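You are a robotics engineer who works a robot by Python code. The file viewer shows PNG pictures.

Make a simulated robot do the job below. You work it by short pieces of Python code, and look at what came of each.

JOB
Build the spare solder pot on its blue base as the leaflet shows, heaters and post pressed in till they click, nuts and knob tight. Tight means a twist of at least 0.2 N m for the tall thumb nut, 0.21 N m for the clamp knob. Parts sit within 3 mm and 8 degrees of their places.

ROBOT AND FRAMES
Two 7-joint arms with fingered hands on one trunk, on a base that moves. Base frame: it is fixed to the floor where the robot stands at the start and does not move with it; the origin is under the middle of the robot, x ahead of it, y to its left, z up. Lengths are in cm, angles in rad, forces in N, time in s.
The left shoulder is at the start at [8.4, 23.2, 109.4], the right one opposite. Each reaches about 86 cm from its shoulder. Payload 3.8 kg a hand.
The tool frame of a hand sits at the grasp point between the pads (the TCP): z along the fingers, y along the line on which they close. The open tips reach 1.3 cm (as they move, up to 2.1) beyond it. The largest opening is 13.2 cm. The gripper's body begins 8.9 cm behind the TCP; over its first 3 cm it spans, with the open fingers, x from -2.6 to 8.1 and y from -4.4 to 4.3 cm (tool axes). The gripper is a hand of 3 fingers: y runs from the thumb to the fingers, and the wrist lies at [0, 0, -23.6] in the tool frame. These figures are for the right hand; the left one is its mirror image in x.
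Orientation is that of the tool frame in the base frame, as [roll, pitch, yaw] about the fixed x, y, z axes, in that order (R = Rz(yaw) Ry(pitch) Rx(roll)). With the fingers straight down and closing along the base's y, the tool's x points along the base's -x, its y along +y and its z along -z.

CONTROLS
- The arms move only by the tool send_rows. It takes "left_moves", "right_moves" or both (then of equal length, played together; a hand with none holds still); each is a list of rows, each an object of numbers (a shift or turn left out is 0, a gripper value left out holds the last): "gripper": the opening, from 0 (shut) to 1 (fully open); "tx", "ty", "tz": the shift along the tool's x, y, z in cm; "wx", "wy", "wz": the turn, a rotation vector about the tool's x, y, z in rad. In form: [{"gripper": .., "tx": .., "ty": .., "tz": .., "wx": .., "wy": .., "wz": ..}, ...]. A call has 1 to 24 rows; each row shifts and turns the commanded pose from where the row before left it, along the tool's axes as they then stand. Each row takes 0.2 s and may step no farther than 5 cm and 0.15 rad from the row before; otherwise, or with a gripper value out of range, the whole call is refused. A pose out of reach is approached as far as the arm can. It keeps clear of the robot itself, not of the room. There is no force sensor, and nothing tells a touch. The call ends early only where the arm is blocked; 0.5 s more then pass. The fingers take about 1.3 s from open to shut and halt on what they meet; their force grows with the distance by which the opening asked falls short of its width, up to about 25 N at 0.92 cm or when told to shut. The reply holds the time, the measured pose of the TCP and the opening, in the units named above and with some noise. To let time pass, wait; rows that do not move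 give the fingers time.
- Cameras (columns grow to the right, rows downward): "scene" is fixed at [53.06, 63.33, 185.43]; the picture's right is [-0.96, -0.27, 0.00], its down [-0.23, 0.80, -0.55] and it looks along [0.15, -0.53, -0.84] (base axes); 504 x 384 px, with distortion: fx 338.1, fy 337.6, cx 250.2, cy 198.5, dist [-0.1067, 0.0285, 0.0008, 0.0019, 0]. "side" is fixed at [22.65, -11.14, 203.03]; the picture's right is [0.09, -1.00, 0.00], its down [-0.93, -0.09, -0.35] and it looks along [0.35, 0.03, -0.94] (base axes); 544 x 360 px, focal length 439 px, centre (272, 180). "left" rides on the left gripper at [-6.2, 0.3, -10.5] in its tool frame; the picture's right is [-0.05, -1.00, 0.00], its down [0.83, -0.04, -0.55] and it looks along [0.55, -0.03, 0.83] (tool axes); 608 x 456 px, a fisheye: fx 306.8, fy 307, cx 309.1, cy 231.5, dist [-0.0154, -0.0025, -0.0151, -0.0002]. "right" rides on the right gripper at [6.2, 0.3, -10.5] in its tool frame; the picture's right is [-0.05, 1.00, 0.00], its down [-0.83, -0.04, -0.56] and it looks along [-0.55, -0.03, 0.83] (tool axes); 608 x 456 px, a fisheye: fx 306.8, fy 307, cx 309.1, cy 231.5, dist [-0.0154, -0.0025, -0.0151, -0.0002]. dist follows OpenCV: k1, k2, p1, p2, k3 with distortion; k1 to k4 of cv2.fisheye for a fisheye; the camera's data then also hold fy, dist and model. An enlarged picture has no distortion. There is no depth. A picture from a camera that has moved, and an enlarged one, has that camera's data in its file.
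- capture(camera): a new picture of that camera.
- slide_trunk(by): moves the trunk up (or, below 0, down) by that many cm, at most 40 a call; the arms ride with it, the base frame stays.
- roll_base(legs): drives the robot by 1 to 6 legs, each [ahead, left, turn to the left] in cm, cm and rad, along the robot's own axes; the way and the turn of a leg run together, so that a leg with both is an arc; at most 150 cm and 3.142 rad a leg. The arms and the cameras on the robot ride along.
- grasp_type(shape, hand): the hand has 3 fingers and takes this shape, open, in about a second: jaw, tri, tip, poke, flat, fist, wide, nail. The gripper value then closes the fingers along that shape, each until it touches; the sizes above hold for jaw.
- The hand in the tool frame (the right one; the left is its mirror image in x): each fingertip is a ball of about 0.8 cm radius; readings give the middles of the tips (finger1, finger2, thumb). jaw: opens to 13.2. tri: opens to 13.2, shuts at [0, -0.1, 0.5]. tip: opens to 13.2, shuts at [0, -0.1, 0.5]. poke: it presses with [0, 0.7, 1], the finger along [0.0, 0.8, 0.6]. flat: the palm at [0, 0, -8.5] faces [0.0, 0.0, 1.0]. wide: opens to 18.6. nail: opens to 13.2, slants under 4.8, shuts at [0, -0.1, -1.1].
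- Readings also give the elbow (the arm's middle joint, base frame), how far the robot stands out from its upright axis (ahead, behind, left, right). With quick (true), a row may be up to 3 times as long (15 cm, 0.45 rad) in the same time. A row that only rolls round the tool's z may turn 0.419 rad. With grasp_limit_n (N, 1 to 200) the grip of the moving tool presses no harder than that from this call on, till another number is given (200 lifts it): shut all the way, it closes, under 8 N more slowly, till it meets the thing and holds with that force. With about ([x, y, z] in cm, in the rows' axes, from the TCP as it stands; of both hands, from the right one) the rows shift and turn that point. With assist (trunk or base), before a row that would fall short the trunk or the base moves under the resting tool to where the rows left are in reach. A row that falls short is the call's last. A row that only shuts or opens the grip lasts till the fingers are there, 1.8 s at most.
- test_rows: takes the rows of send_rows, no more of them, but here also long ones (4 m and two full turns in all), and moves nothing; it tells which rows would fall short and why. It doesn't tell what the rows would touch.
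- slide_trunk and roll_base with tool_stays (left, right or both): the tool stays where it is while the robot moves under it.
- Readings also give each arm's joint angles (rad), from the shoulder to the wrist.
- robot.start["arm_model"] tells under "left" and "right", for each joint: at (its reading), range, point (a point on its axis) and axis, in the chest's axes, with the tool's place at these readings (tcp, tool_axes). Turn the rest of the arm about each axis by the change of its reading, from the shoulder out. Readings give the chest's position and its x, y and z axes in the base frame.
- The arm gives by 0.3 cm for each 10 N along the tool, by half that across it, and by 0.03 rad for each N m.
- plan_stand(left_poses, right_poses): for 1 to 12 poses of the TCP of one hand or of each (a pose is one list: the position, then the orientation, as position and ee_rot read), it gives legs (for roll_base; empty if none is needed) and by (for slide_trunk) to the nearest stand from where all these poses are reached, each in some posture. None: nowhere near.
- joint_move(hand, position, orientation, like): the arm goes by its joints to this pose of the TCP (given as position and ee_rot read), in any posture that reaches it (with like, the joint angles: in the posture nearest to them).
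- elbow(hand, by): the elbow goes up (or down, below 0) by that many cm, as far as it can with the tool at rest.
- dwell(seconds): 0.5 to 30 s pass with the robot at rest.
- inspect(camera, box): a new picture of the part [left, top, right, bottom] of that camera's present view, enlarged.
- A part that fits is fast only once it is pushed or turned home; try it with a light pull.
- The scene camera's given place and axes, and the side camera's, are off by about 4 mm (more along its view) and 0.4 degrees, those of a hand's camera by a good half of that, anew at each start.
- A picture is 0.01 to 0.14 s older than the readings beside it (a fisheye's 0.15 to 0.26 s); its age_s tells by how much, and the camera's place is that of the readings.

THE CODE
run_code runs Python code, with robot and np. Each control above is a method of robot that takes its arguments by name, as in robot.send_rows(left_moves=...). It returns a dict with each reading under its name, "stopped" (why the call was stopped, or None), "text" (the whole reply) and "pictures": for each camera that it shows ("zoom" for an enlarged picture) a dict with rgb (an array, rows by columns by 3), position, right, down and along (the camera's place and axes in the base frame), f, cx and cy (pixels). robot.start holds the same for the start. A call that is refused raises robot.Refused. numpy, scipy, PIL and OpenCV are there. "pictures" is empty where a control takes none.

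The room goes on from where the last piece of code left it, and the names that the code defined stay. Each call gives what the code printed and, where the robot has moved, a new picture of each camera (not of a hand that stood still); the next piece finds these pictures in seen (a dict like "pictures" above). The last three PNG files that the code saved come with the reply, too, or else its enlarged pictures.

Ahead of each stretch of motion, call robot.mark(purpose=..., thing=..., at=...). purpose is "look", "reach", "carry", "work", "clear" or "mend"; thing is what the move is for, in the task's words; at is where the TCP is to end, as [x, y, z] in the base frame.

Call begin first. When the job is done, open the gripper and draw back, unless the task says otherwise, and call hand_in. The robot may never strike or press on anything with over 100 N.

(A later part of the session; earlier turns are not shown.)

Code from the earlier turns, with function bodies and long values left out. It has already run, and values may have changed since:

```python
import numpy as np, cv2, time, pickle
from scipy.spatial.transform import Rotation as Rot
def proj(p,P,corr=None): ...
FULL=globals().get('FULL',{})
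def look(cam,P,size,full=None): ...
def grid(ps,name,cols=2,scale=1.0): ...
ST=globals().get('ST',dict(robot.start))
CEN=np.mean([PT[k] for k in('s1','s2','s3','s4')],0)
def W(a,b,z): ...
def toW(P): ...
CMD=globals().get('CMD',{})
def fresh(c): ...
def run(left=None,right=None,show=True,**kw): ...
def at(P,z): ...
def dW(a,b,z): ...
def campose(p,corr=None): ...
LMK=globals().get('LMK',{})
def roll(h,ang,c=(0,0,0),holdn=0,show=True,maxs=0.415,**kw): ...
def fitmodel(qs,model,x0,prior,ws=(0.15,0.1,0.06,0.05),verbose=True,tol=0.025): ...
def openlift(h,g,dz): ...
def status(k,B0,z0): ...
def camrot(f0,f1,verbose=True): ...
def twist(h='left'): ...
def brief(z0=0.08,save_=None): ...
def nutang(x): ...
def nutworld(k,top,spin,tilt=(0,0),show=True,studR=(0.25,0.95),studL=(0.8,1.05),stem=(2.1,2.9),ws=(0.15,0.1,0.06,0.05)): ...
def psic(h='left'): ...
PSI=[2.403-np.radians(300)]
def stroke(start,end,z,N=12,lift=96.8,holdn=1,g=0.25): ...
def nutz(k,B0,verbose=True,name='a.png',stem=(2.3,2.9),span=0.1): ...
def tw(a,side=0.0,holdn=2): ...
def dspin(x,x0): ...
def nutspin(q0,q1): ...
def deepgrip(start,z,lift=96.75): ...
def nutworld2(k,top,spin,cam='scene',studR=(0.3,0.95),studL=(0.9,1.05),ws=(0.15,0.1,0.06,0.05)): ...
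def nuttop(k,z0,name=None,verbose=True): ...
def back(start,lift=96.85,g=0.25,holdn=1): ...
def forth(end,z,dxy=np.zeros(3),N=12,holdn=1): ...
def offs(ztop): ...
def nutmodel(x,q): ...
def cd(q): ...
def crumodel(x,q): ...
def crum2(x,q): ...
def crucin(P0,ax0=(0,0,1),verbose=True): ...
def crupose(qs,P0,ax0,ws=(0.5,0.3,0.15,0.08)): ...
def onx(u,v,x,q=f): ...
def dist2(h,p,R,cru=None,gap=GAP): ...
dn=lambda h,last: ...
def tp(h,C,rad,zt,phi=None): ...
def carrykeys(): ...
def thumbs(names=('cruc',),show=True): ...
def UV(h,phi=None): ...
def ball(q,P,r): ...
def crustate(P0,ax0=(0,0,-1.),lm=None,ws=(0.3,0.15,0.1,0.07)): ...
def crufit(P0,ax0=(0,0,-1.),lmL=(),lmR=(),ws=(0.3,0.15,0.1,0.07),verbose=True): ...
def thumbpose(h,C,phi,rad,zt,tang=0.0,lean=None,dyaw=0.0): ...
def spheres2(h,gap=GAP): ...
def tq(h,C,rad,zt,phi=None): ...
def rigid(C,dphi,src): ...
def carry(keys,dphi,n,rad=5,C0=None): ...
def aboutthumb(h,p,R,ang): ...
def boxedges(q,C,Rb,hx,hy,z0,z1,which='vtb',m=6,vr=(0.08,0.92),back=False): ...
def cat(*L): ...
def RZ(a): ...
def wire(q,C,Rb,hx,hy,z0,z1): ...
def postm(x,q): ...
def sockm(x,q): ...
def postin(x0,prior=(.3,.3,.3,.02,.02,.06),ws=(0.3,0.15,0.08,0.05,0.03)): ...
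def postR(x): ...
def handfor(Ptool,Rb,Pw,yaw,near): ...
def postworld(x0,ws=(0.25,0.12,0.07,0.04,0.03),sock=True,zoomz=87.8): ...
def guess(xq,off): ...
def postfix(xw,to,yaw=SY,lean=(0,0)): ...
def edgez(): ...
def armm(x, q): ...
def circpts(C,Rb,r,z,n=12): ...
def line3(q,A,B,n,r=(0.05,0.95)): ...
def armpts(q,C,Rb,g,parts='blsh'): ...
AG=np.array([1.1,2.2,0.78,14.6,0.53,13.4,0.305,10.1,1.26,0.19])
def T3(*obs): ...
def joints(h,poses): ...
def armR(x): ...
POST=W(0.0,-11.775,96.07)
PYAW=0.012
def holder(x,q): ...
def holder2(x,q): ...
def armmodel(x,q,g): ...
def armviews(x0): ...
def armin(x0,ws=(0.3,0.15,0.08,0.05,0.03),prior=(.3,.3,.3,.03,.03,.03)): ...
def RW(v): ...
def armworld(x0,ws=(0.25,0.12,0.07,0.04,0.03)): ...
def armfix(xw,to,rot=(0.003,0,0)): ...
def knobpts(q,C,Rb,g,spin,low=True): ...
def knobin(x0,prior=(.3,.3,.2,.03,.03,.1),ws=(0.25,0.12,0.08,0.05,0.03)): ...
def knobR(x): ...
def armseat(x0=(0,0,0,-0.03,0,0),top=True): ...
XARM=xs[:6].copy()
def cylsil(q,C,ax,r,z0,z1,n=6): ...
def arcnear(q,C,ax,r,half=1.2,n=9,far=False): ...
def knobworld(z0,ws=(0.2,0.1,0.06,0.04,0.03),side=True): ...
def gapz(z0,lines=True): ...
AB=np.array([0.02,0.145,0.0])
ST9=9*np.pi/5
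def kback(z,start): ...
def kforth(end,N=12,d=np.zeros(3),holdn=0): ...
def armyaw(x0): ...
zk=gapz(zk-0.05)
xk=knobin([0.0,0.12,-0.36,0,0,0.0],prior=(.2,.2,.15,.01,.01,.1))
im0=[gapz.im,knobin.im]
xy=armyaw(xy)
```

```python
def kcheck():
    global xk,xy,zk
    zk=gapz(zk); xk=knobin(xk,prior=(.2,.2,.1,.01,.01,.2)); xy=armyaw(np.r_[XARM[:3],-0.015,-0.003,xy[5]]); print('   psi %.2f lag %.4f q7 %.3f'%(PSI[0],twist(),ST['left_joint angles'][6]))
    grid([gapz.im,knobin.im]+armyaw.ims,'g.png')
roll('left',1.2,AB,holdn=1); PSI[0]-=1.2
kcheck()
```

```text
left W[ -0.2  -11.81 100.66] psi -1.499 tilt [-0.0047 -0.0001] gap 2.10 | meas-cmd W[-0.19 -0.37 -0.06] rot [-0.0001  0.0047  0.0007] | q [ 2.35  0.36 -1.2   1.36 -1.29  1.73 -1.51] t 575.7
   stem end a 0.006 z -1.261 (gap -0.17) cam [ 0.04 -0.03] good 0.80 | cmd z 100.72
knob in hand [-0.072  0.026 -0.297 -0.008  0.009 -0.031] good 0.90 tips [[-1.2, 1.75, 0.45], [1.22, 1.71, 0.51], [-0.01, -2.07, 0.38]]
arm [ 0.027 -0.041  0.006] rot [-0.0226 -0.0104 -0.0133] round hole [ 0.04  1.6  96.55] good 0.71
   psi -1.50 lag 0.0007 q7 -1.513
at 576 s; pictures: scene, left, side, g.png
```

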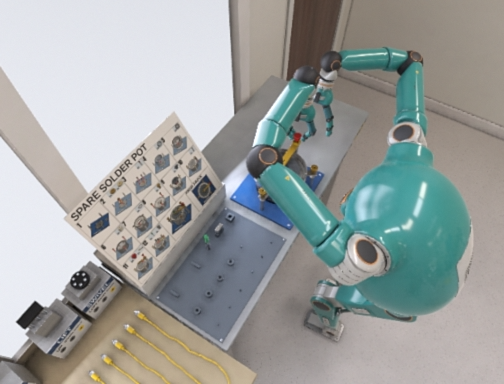

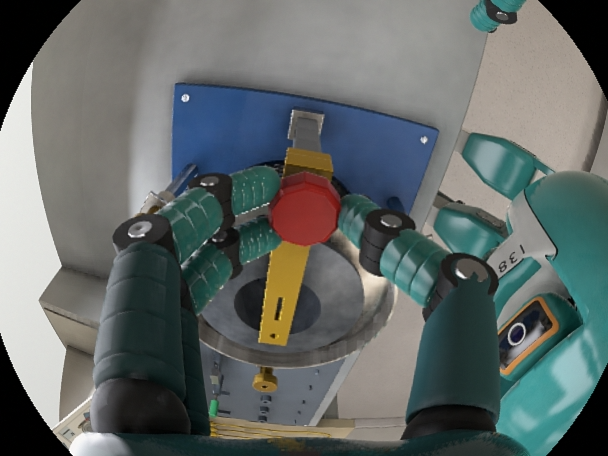

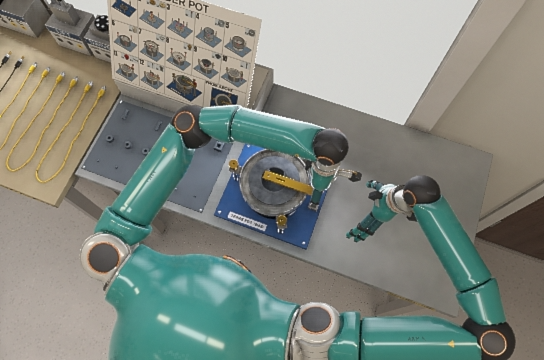

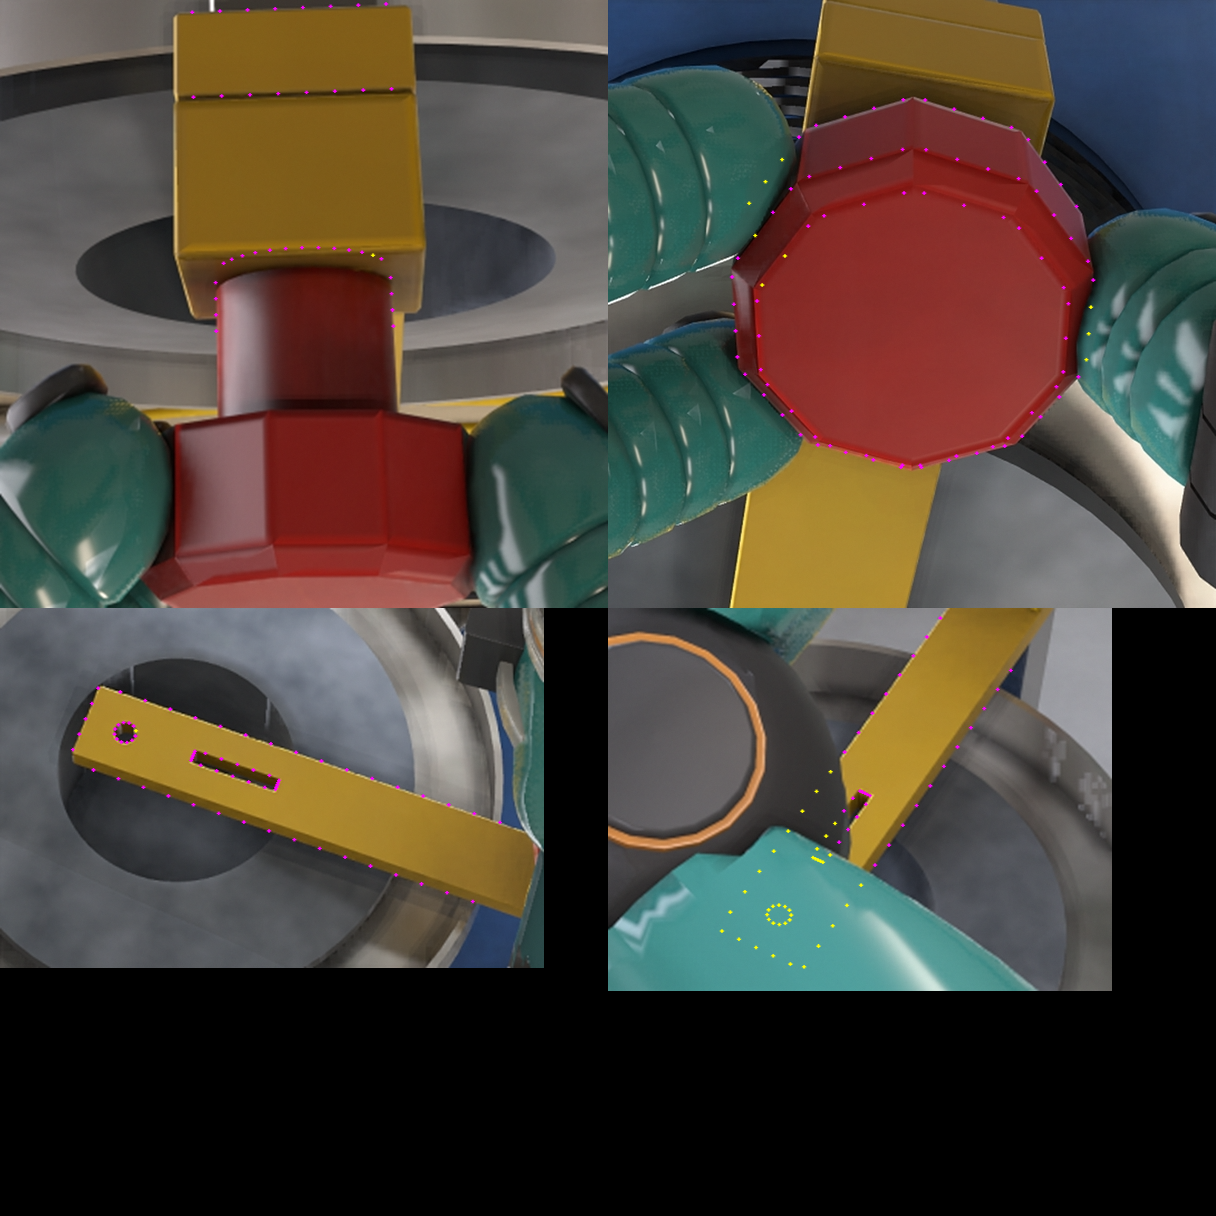

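```python
zk=-1.06
roll('left',1.2,AB,holdn=1); PSI[0]-=1.2
kcheck()
```

```text
left W[ -0.04 -11.72 100.8 ] psi -2.694 tilt [ 0.0014 -0.0024] gap 2.10 | meas-cmd W[-0.1  -0.44  0.08] rot [-0.0024 -0.0014  0.0057] | q [ 2.3   0.34 -1.13  1.36 -1.36  1.79 -2.69] t 577.2
   stem end a 0.010 z -1.114 (gap -0.02) cam [ 0.03 -0.03] good 0.82 | cmd z 100.72
knob in hand [-0.081  0.04  -0.286 -0.014  0.01  -0.034] good 0.85 tips [[-1.22, 1.91, 0.56], [1.22, 1.71, 0.51], [-0.01, -2.07, 0.38]]
arm [ 0.023 -0.039  0.01 ] rot [-0.0218 -0.0066 -0.0124] round hole [ 0.02  1.6  96.57] good 0.73
   psi -2.70 lag 0.0057 q7 -2.693
at 577 s; pictures: scene, left, side, g.png
```

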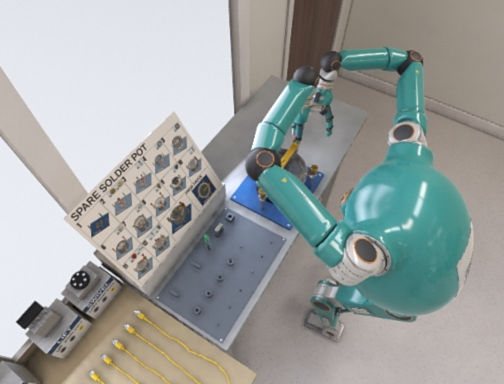

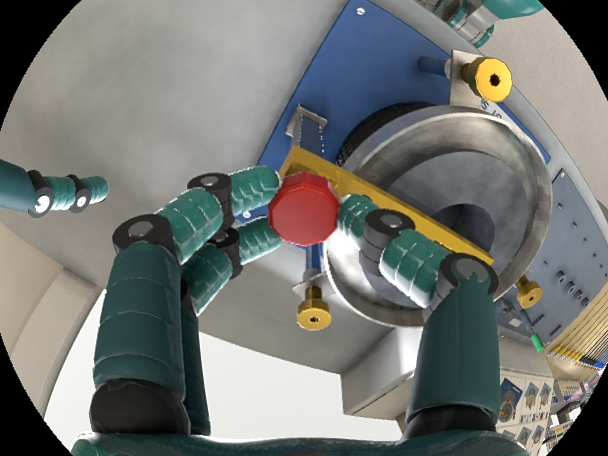

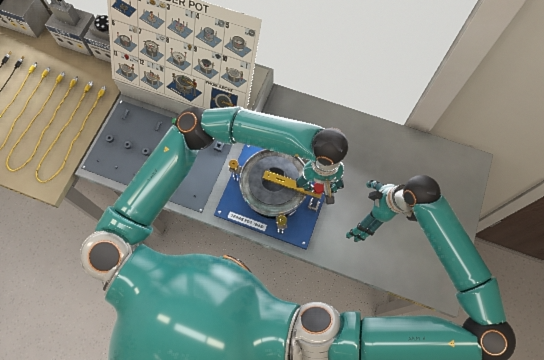

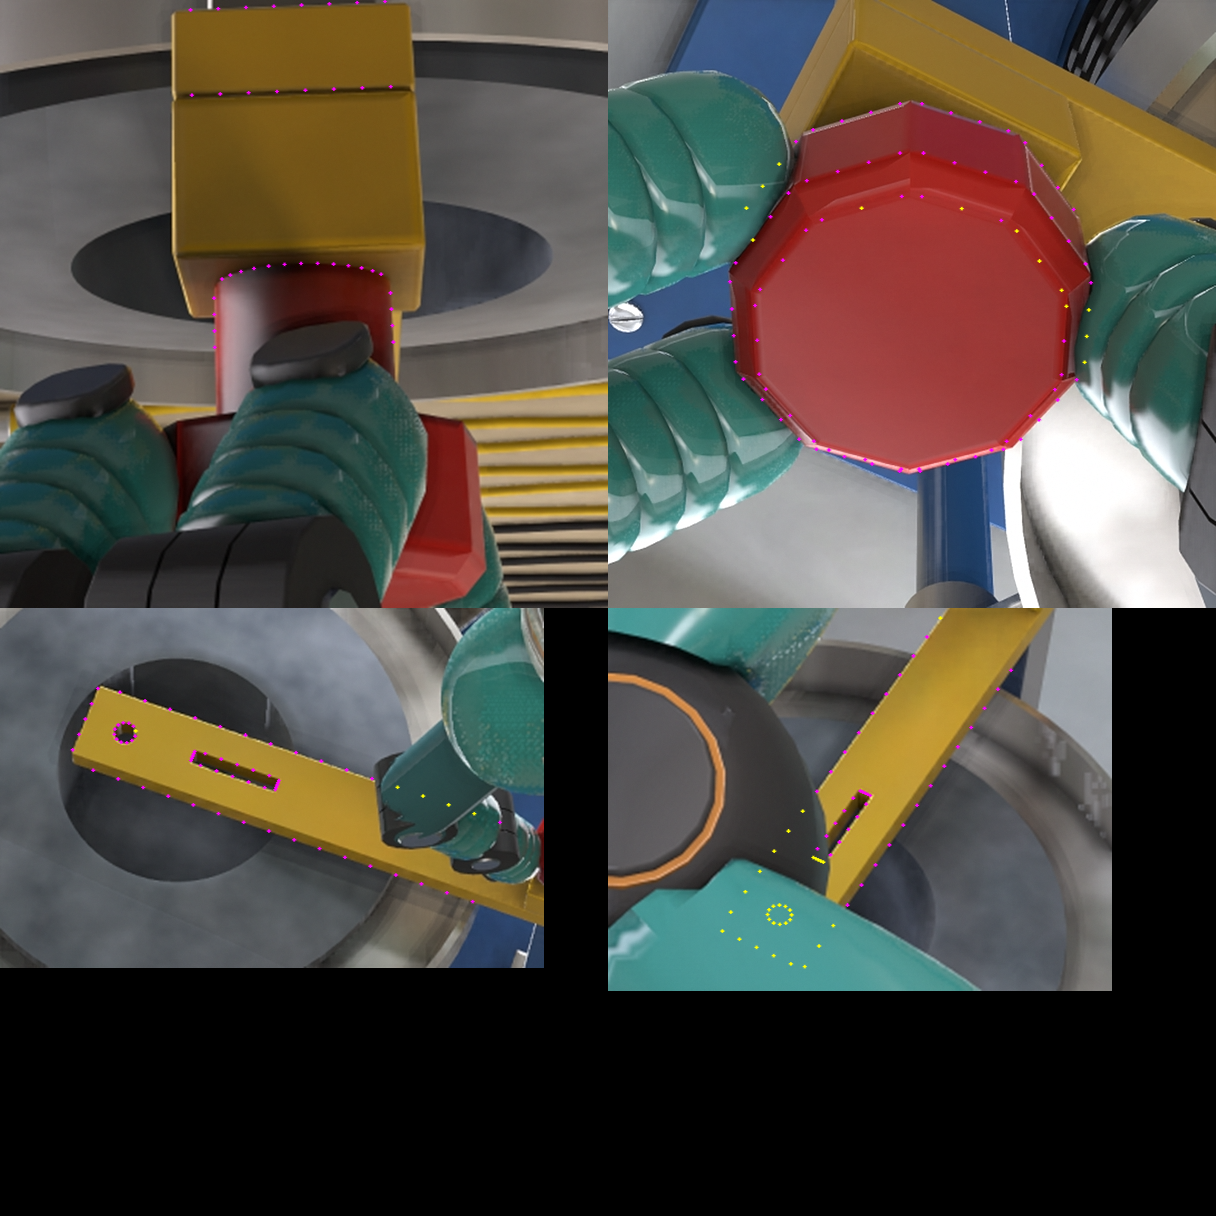

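```python
kback(100.70,-2.7+ST9+0.034)
xk=knobin([0.02,0.145,-0.32,0,0,0.0],prior=(.2,.2,.1,.01,.01,.1))
d=CMD['left'][1]@np.array([0.7*(xk[0]-0.02),0.7*(xk[1]-0.145),0.05]); print(toW(CEN+d).round(2)[:2])
kforth(PSI[0]-1.4,N=25,d=d,holdn=1)
zk=-1.1; kcheck()
```

```text
knob in hand [-0.023  0.163 -0.267  0.006 -0.023 -0.02 ] good 0.93 tips [[-1.24, 2.8, 0.39], [1.22, 2.61, 0.5], [0.01, -2.71, 0.35]]
[-0.03 -0.01]
left W[  0.16 -11.75 100.75] psi 1.587 tilt [-0.0071 -0.0013] gap 2.31 | meas-cmd W[-0.09 -0.36  0.1 ] rot [-0.0013  0.0071 -0.002 ] | q [ 2.56  0.4  -1.53  1.36 -1.01  1.5   1.46] t 586.7
   stem end a 0.007 z -1.107 (gap -0.02) cam [0.01 0.05] good 0.73 | cmd z 100.65
knob in hand [-0.009  0.134 -0.347 -0.01   0.002 -0.007] good 0.91 tips [[-1.22, 1.87, 0.5], [1.16, 1.86, 0.54], [0.05, -1.82, 0.27]]
arm [-0.004 -0.016 -0.002] rot [-0.0275 -0.0044 -0.0262] round hole [ 0.18  1.62 96.48] good 0.51
   psi 1.59 lag -0.0020 q7 1.463
at 587 s; pictures: scene, left, side, g.png
```

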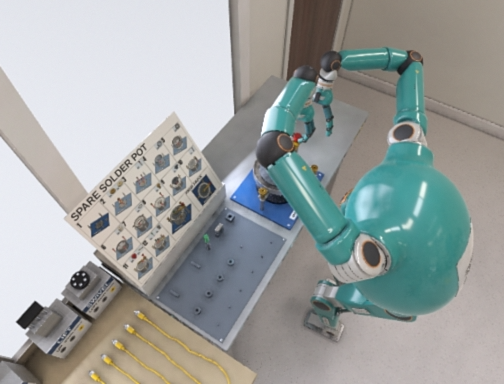

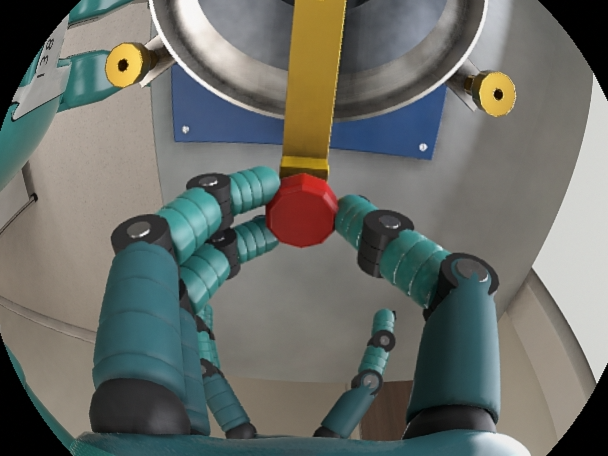

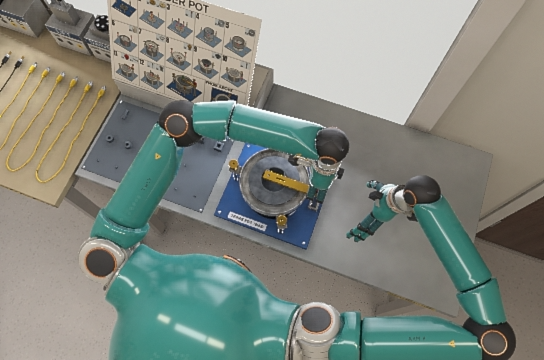

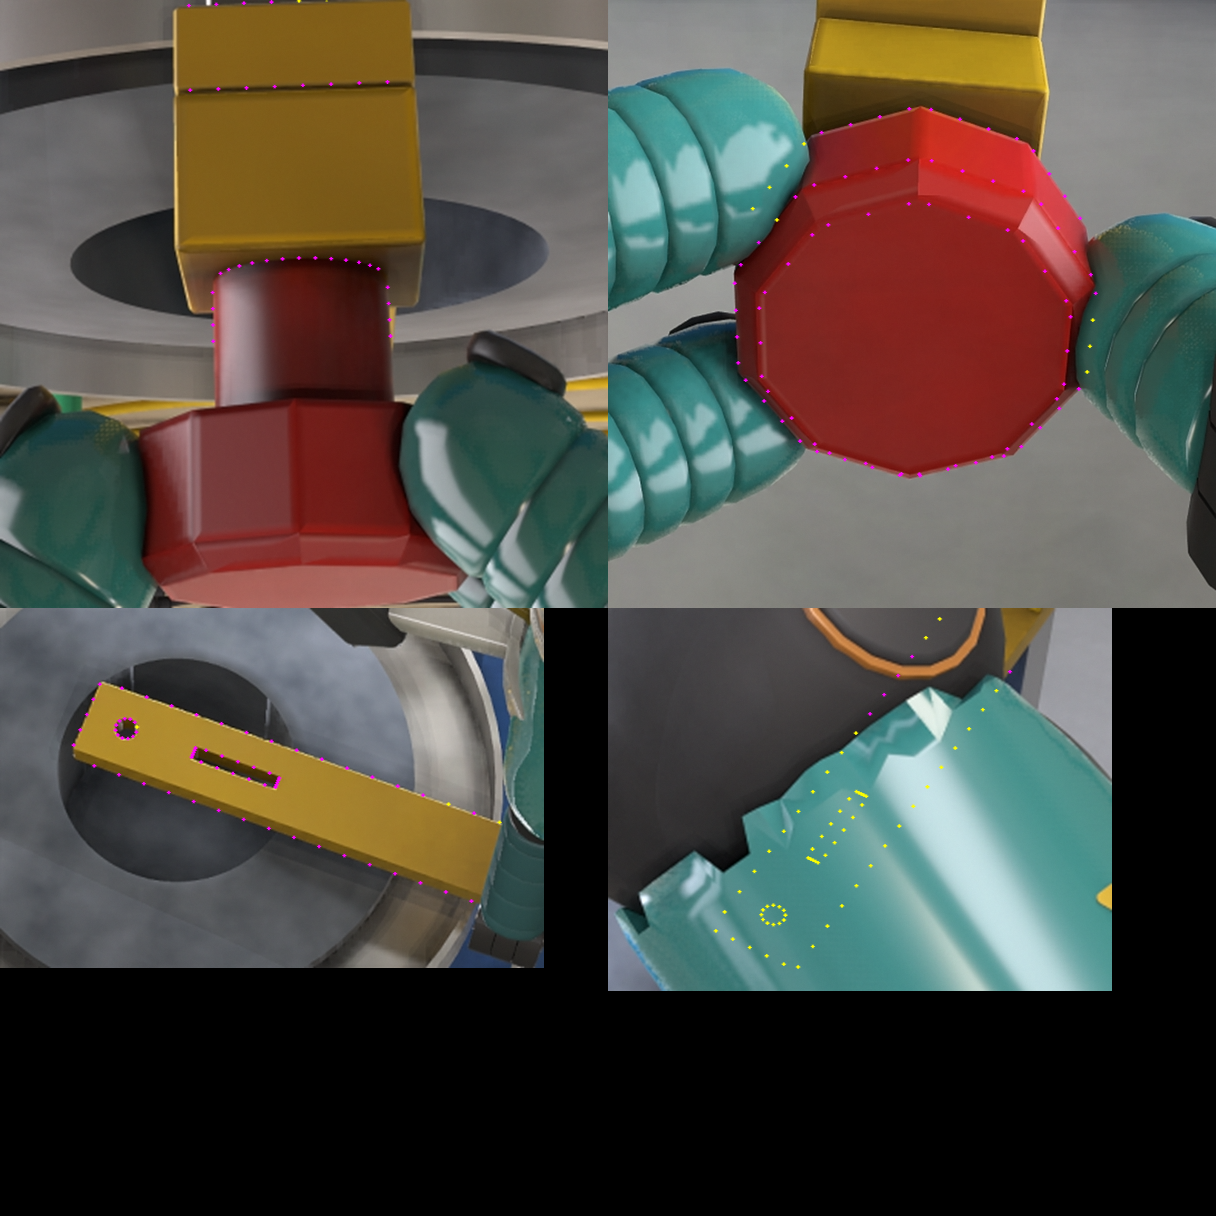

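```python
def armfull(x0):
    for c in('side','scene','left'): fresh(c)
    qs=[dict(look('side',at(POST,96.5)+dW(0,9,0),10),k=2),dict(look('scene',at(POST,96.5)+dW(0,9,0),10),k=4)]
    f=FULL['left']; H,Wd=f['rgb'].shape[:2]
    for y in(4.5,9):
        uv=proj(f,at(POST,96.8)+dW(0,y,0))
        if 10<uv[0]<Wd-10 and 10<uv[1]<400: qs.append(dict(look('left',at(POST,96.8)+dW(0,y,0),9),k=5))
    for q in qs: q['fixvis']={}
    def m(x,q):
        d=dW(*x[6:9]) if q['cam']=='left' else 0; L=[armpts(q,POST+dW(*x[:3])-d,RW(x[3:6])@RZ(PYAW),AG,'lsh')]
        if q['cam']=='left': L+=[circpts(W(0.06,0.04,95.06)-d,np.eye(3),3.39,0,48),circpts(W(0.06,0.04,94.66)-d,np.eye(3),6.8,0,72)]
        return cat(*L)
    x=fitmodel(qs,m,np.r_[x0[:6],0,0,0],[.03,.03,.02,.02,.01,.03,.15,.15,.1],ws=(0.3,0.15,0.08,0.05),verbose=False,tol=0.035); armfull.ims=list(fitmodel.imgs)
    print('arm',x[:3].round(3),'rot',x[3:6].round(4),'cam',x[6:].round(2),'round hole',toW(POST+dW(*x[:3])+RW(x[3:6])@RZ(PYAW)@[0,13.4,0.78]).round(2),'good %.2f'%fitmodel.good); return x[:6]
xy=armfull(np.r_[0.02,-0.03,0,-0.012,0,-0.016])
grid(armfull.ims,'g.png')
```

```text
arm [-0.017 -0.017  0.007] rot [-0.0292 -0.0086 -0.0278] cam [-0.04 -0.    0.1 ] round hole [ 0.19  1.62 96.47] good 0.33
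at 587 s; pictures: g.png
```

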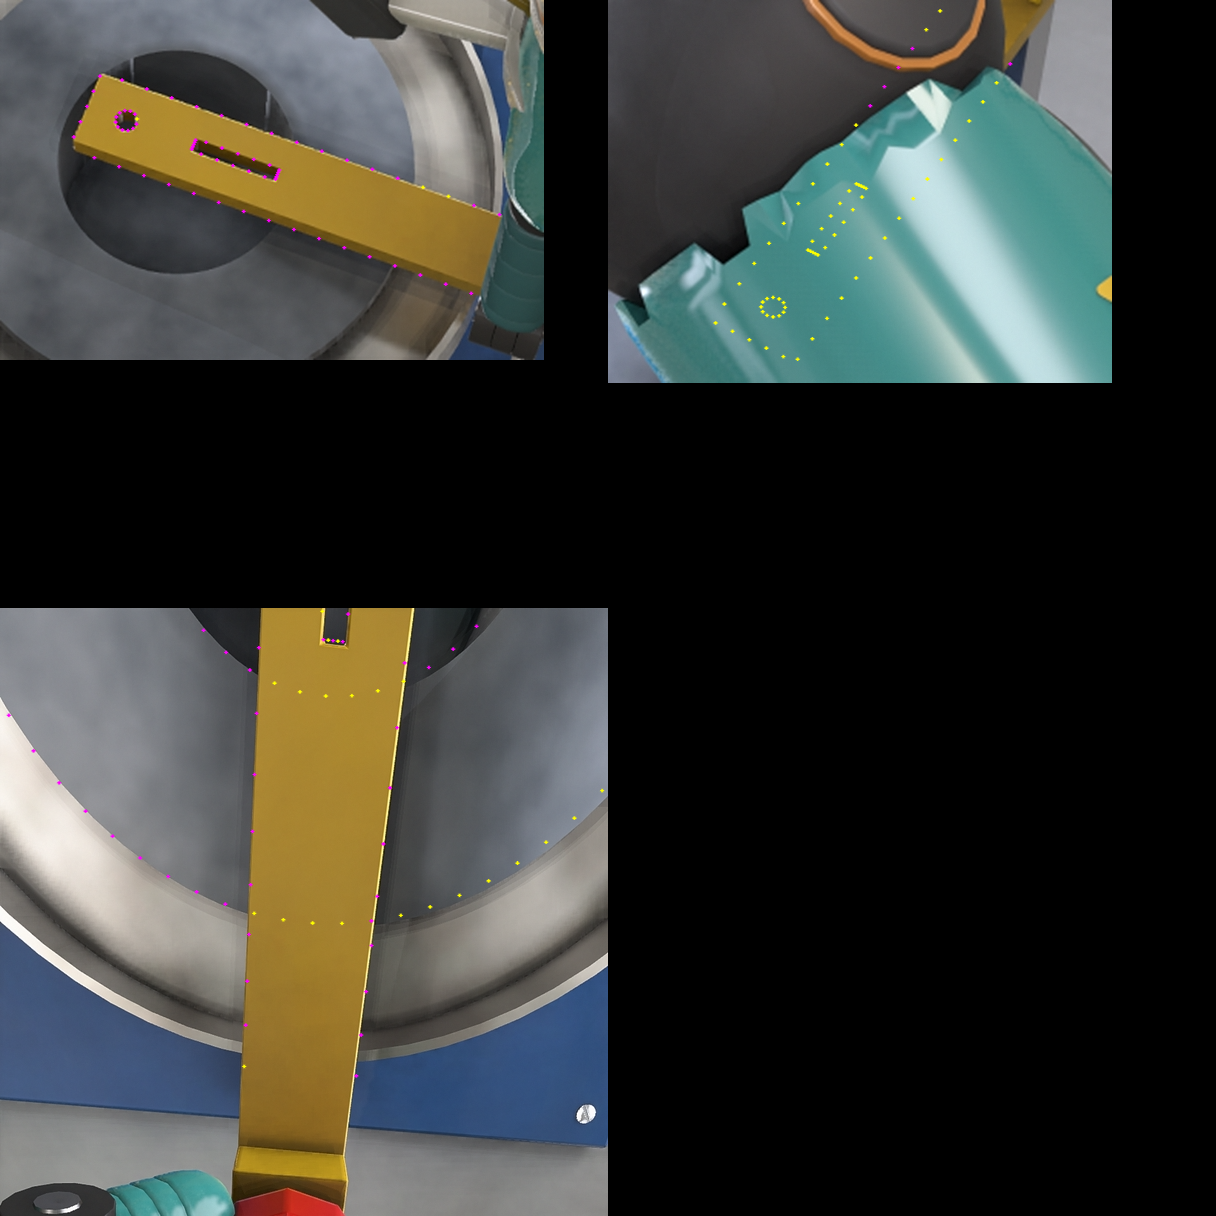

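```python
def kturn(a,side=0.0,holdn=1):
    p,R=CMD['left']; n=int(np.ceil(a/0.14)); ps=[]
    for i in range(1,n+1):
        R2=R@Rot.from_rotvec([0,0,a*i/n]).as_matrix(); ps.append((p+R@AB-R2@AB-side*i/n*R2[:,0],R2,0))
    run(left=ps+[ps[-1]]*holdn,show=False); PSI[0]-=a
def kcheck():
    global xk,xy
    xk=knobin(xk,prior=(.2,.2,.1,.01,.01,.2)); xy=armfull(xy); print('   psi %.2f lag %.4f q7 %.3f'%(PSI[0],twist(),ST['left_joint angles'][6])); fresh('right')
    grid([look('right',at(POST,98.3),5),knobin.im]+armfull.ims,'g.png',cols=3)
kturn(0.55); kcheck()
```

```text
knob in hand [ 0.01   0.141 -0.361 -0.005 -0.009 -0.011] good 0.87 tips [[-1.21, 1.84, 0.52], [1.16, 1.86, 0.54], [0.05, -1.82, 0.27]]
arm [-0.06   0.021  0.074] rot [-0.0539 -0.0164 -0.0409] cam [-0.15 -0.12  0.  ] round hole [ 0.32  1.66 96.2 ] good 0.30
   psi 1.04 lag -0.0010 q7 0.941
at 588 s; pictures: scene, left, side, g.png
```

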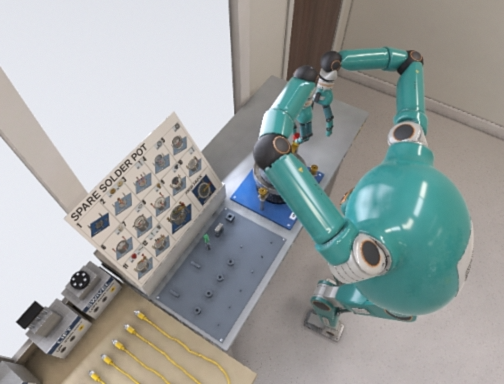

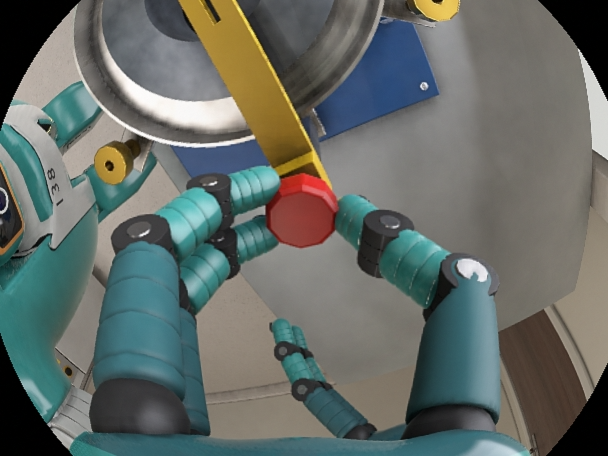

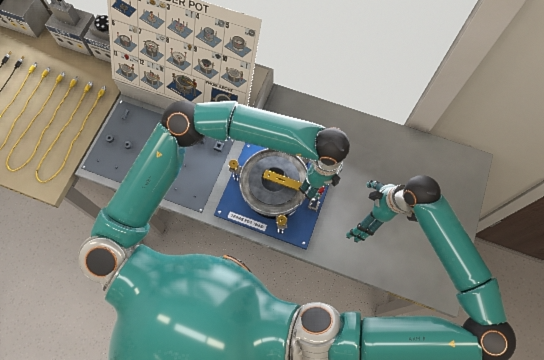

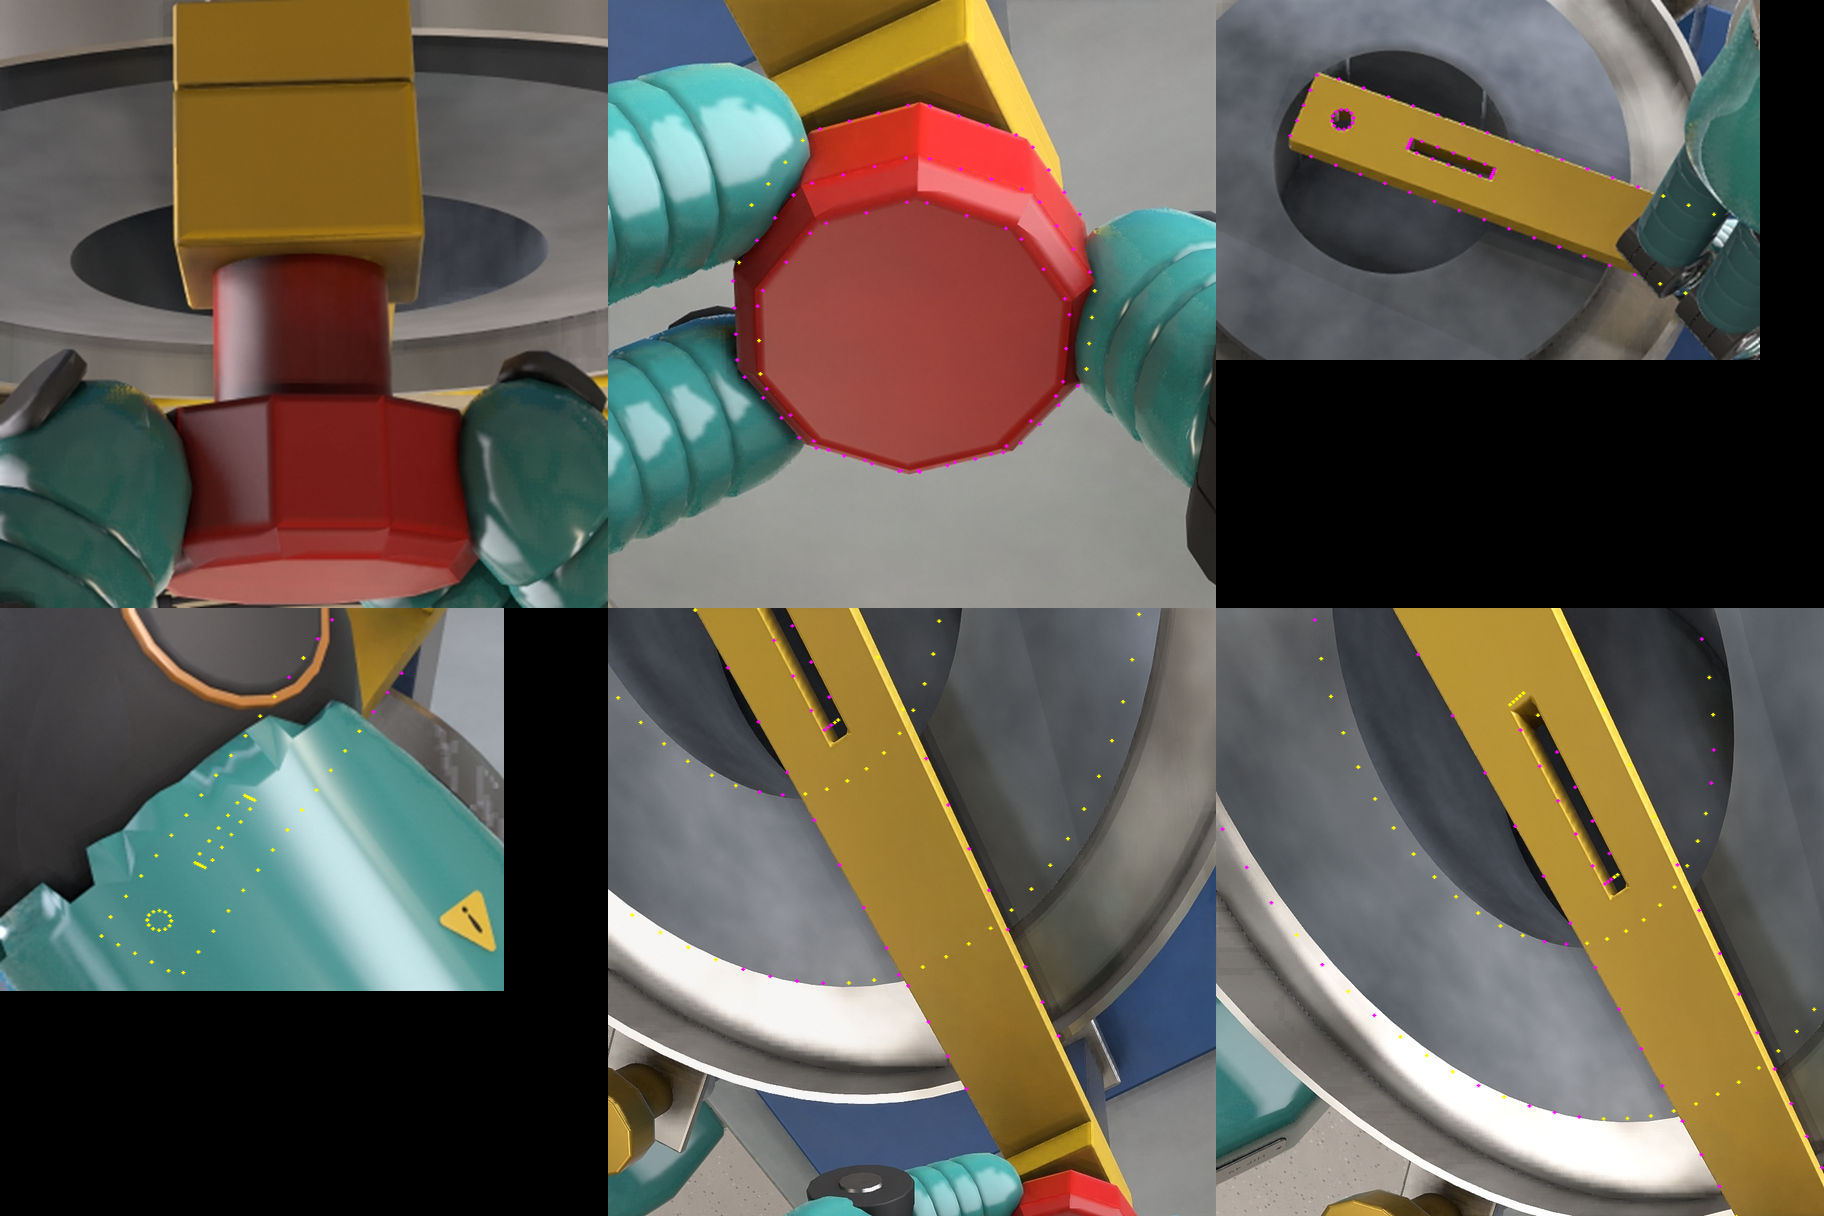

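```python
LMK['cruc0']=(W(0.06,0.04,95.06),[('circ',3.39,0,0,355,48),('circ',6.8,0.4,0,355,72)],15,0.3)
def armfull(x0,scene=False):
    for c in('side','scene','left'): fresh(c)
    f=FULL['left']; H,Wd=f['rgb'].shape[:2]; qs=[dict(look('side',at(POST,96.5)+dW(0,9,0),10),k=2)]+([dict(look('scene',at(POST,96.5)+dW(0,9,0),10),k=4)] if scene else [])
    for y,k,sz in((4.5,5,9),(9,5,9),(6.5,6,16)):
        P=at(POST,96.8 if k==5 else 95)+dW(0,y,0); uv=proj(f,P)
        if 10<uv[0]<Wd-10 and 10<uv[1]<400: qs.append(dict(look('left',P,sz),k=k))
    for q in qs: q['fixvis']={}
    def ring(r,z,n,d):
        X,N=circpts(W(0.06,0.04,z)-d,np.eye(3),r,0,n); return X,N
    def m(x,q):
        d=dW(*x[6:9]) if q['cam']=='left' else 0
        if q['k']==6:
            X,N=cat(ring(3.39,95.06,48,d),ring(6.8,94.66,90,d),circpts(W(0,0,95.05)-d,np.eye(3),9.25,0,0) if 0 else (np.zeros((0,3)),np.zeros((0,3))))
            if 'sel' not in q:
                o=campose(q)[0]; Y=np.array([toW(o+(P-o)*(96.4-o[2])/(P[2]-o[2])) for P in X]); q['sel']=(np.abs(Y[:,0])>1.7)|(Y[:,1]>3.4)
            return X[q['sel']],N[q['sel']]
        return armpts(q,POST+dW(*x[:3])-d,RW(x[3:6])@RZ(PYAW),AG,'lsh')
    x=fitmodel(qs,m,np.r_[x0[:6],0,0,0],[.03,.03,.02,.02,.01,.03,.15,.15,.1],ws=(0.4,0.3,0.2,0.12,0.08,0.05),verbose=False,tol=0.035); armfull.ims=list(fitmodel.imgs)
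    print('arm',x[:3].round(3),'rot',x[3:6].round(4),'cam',x[6:].round(2),'round hole',toW(POST+dW(*x[:3])+RW(x[3:6])@RZ(PYAW)@[0,13.4,0.78]).round(2),'good %.2f'%fitmodel.good); return x[:6]
xy=armfull(np.r_[0.0,-0.02,0,-0.01,0,-0.016])
grid(armfull.ims,'g.png')
```

```text
arm [-0.043 -0.044  0.031] rot [-0.0033 -0.0017 -0.0219] cam [-0.44  0.11 -0.1 ] round hole [ 0.09  1.58 96.84] good 0.59
at 588 s; pictures: g.png
```

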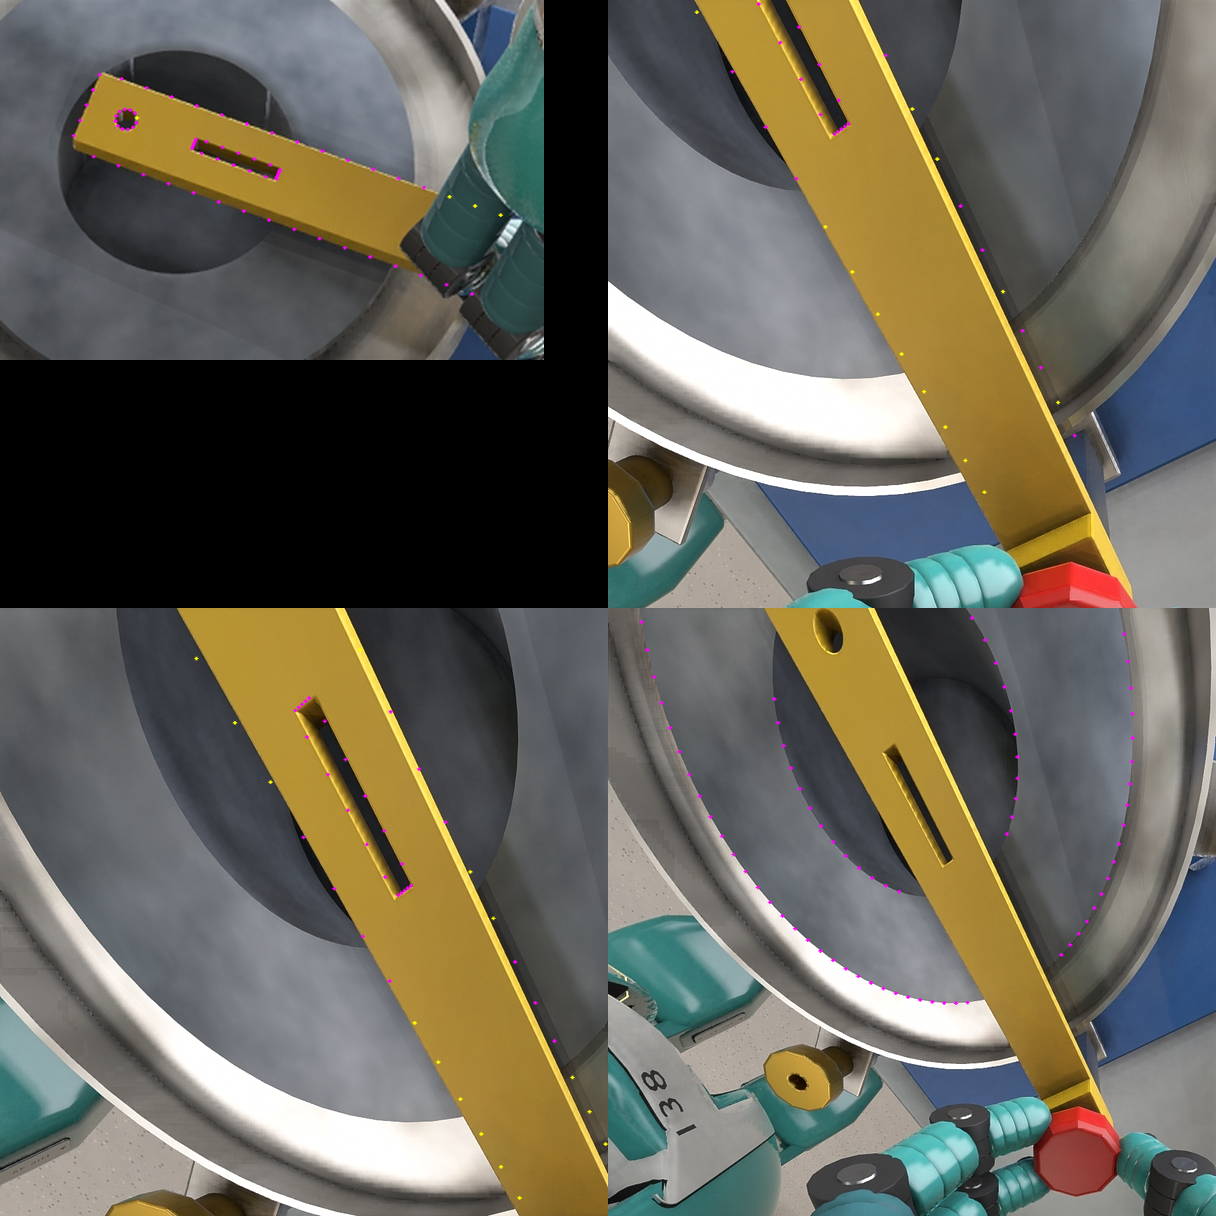

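```python
def armfull(x0,scene=False):
    for c in('side','scene','left'): fresh(c)
    f=FULL['left']; H,Wd=f['rgb'].shape[:2]; qs=[dict(look('side',at(POST,96.5)+dW(0,9,0),10),k=2)]+([dict(look('scene',at(POST,96.5)+dW(0,9,0),10),k=4)] if scene else [])
    for y,k,sz in((4.5,5,9),(9,5,9),(6.5,6,16)):
        P=at(POST,96.8 if k==5 else 95)+dW(0,y,0); uv=proj(f,P)
        if 10<uv[0]<Wd-10 and 10<uv[1]<400: qs.append(dict(look('left',P,sz),k=k))
    for q in qs: q['fixvis']={}
    def m(x,q):
        if q['k']==6:
            X,N=cat(circpts(W(0.06,0.04,95.06),np.eye(3),3.39,0,48),circpts(W(0.06,0.04,94.66),np.eye(3),6.8,0,90))
            if 'sel' not in q:
                o=campose(q)[0]; Y=np.array([toW(o+(P-o)*(96.4-o[2])/(P[2]-o[2])) for P in X]); q['sel']=(np.abs(Y[:,0])>1.7)|(Y[:,1]>3.4)
            X,N=X[q['sel']],N[q['sel']]
        else: X,N=armpts(q,POST+dW(*x[:3]),RW(x[3:6])@RZ(PYAW),AG,'lsh')
        if q['cam']=='left': X=POST+(X-POST)@RW([0,0,x[9]]).T-dW(*x[6:9])
        return X,N
    x=fitmodel(qs,m,np.r_[x0[:6],0,0,0,0],[.03,.03,.02,.02,.01,.03,.12,.12,.1,.03],ws=(0.4,0.3,0.2,0.12,0.08,0.05),verbose=False,tol=0.035); armfull.ims=list(fitmodel.imgs)
    print('arm',x[:3].round(3),'rot',x[3:6].round(4),'cam',x[6:].round(3),'round hole',toW(POST+dW(*x[:3])+RW(x[3:6])@RZ(PYAW)@[0,13.4,0.78]).round(2),'good %.2f'%fitmodel.good,'age',f.get('age_s')); return x[:6]
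xy=armfull(np.r_[0.0,-0.02,0,-0.01,0,-0.016])
grid(armfull.ims,'g.png')
```

```text
arm [-0.008 -0.022 -0.007] rot [-0.0126  0.0081 -0.0231] cam [-0.034  0.096 -0.082 -0.034] round hole [ 0.15  1.61 96.67] good 0.67 age 0.155
at 588 s; pictures: g.png
```

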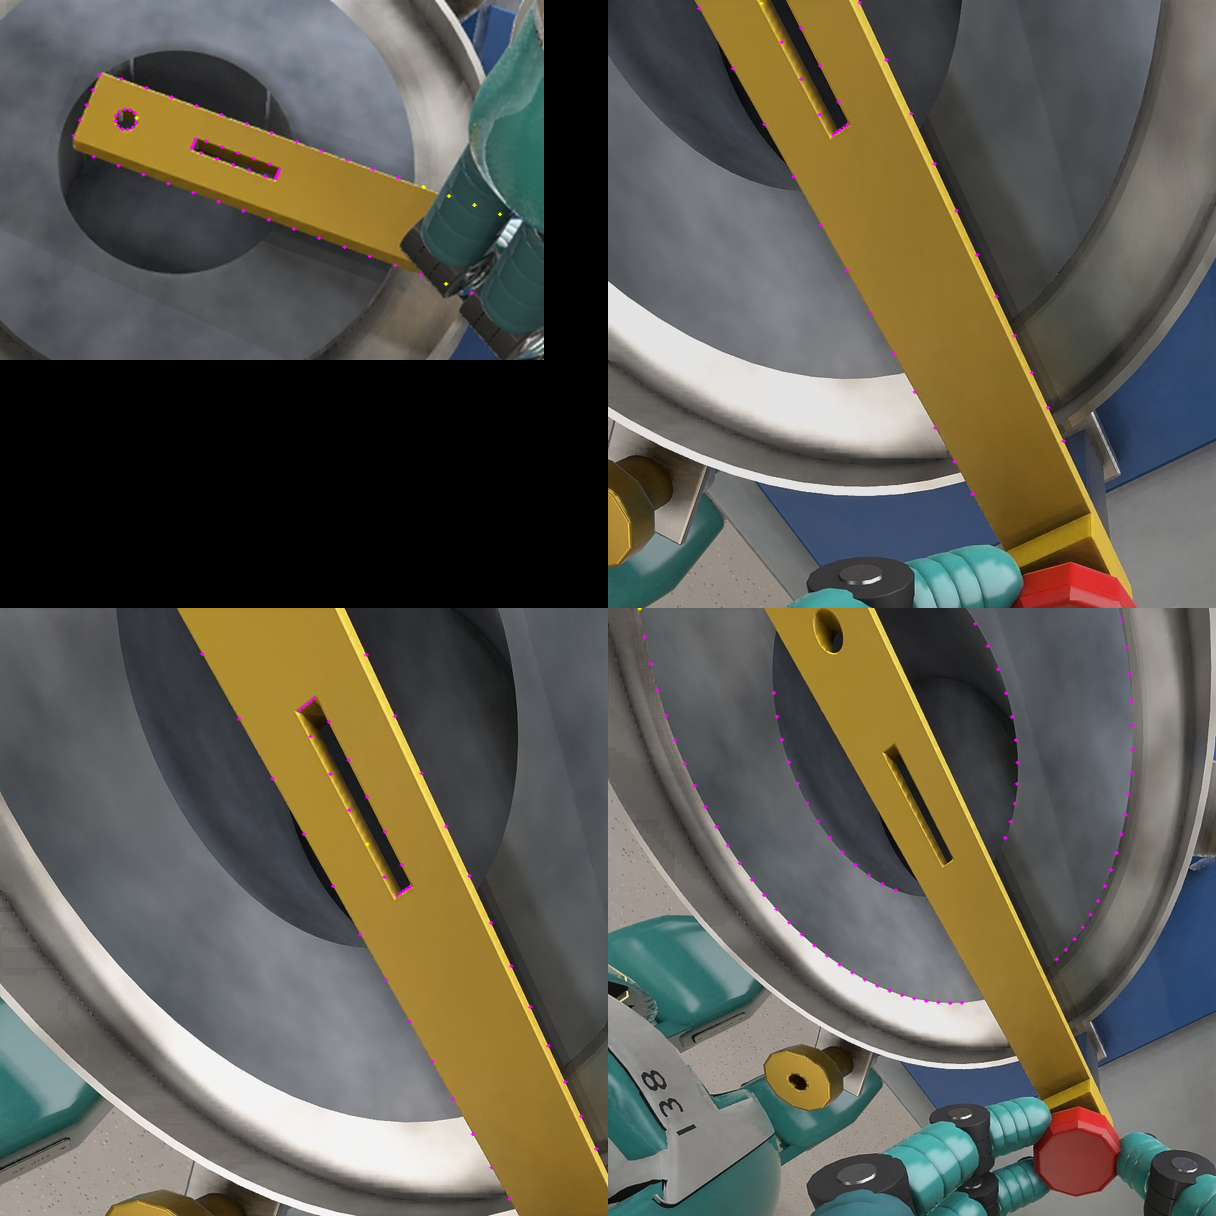

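```python
kturn(0.7,holdn=2); kcheck()
```

```text
knob in hand [ 0.016  0.123 -0.36  -0.01  -0.017 -0.004] good 0.88 tips [[-1.21, 1.84, 0.52], [1.16, 1.86, 0.54], [0.05, -1.82, 0.27]]
arm [-0.022 -0.03   0.013] rot [-0.0065  0.0091 -0.0248] cam [ 0.105  0.098 -0.029  0.001] round hole [ 0.16  1.6  96.78] good 0.85 age 0.173
   psi 0.34 lag 0.0000 q7 0.272
at 589 s; pictures: scene, left, side, g.png
```

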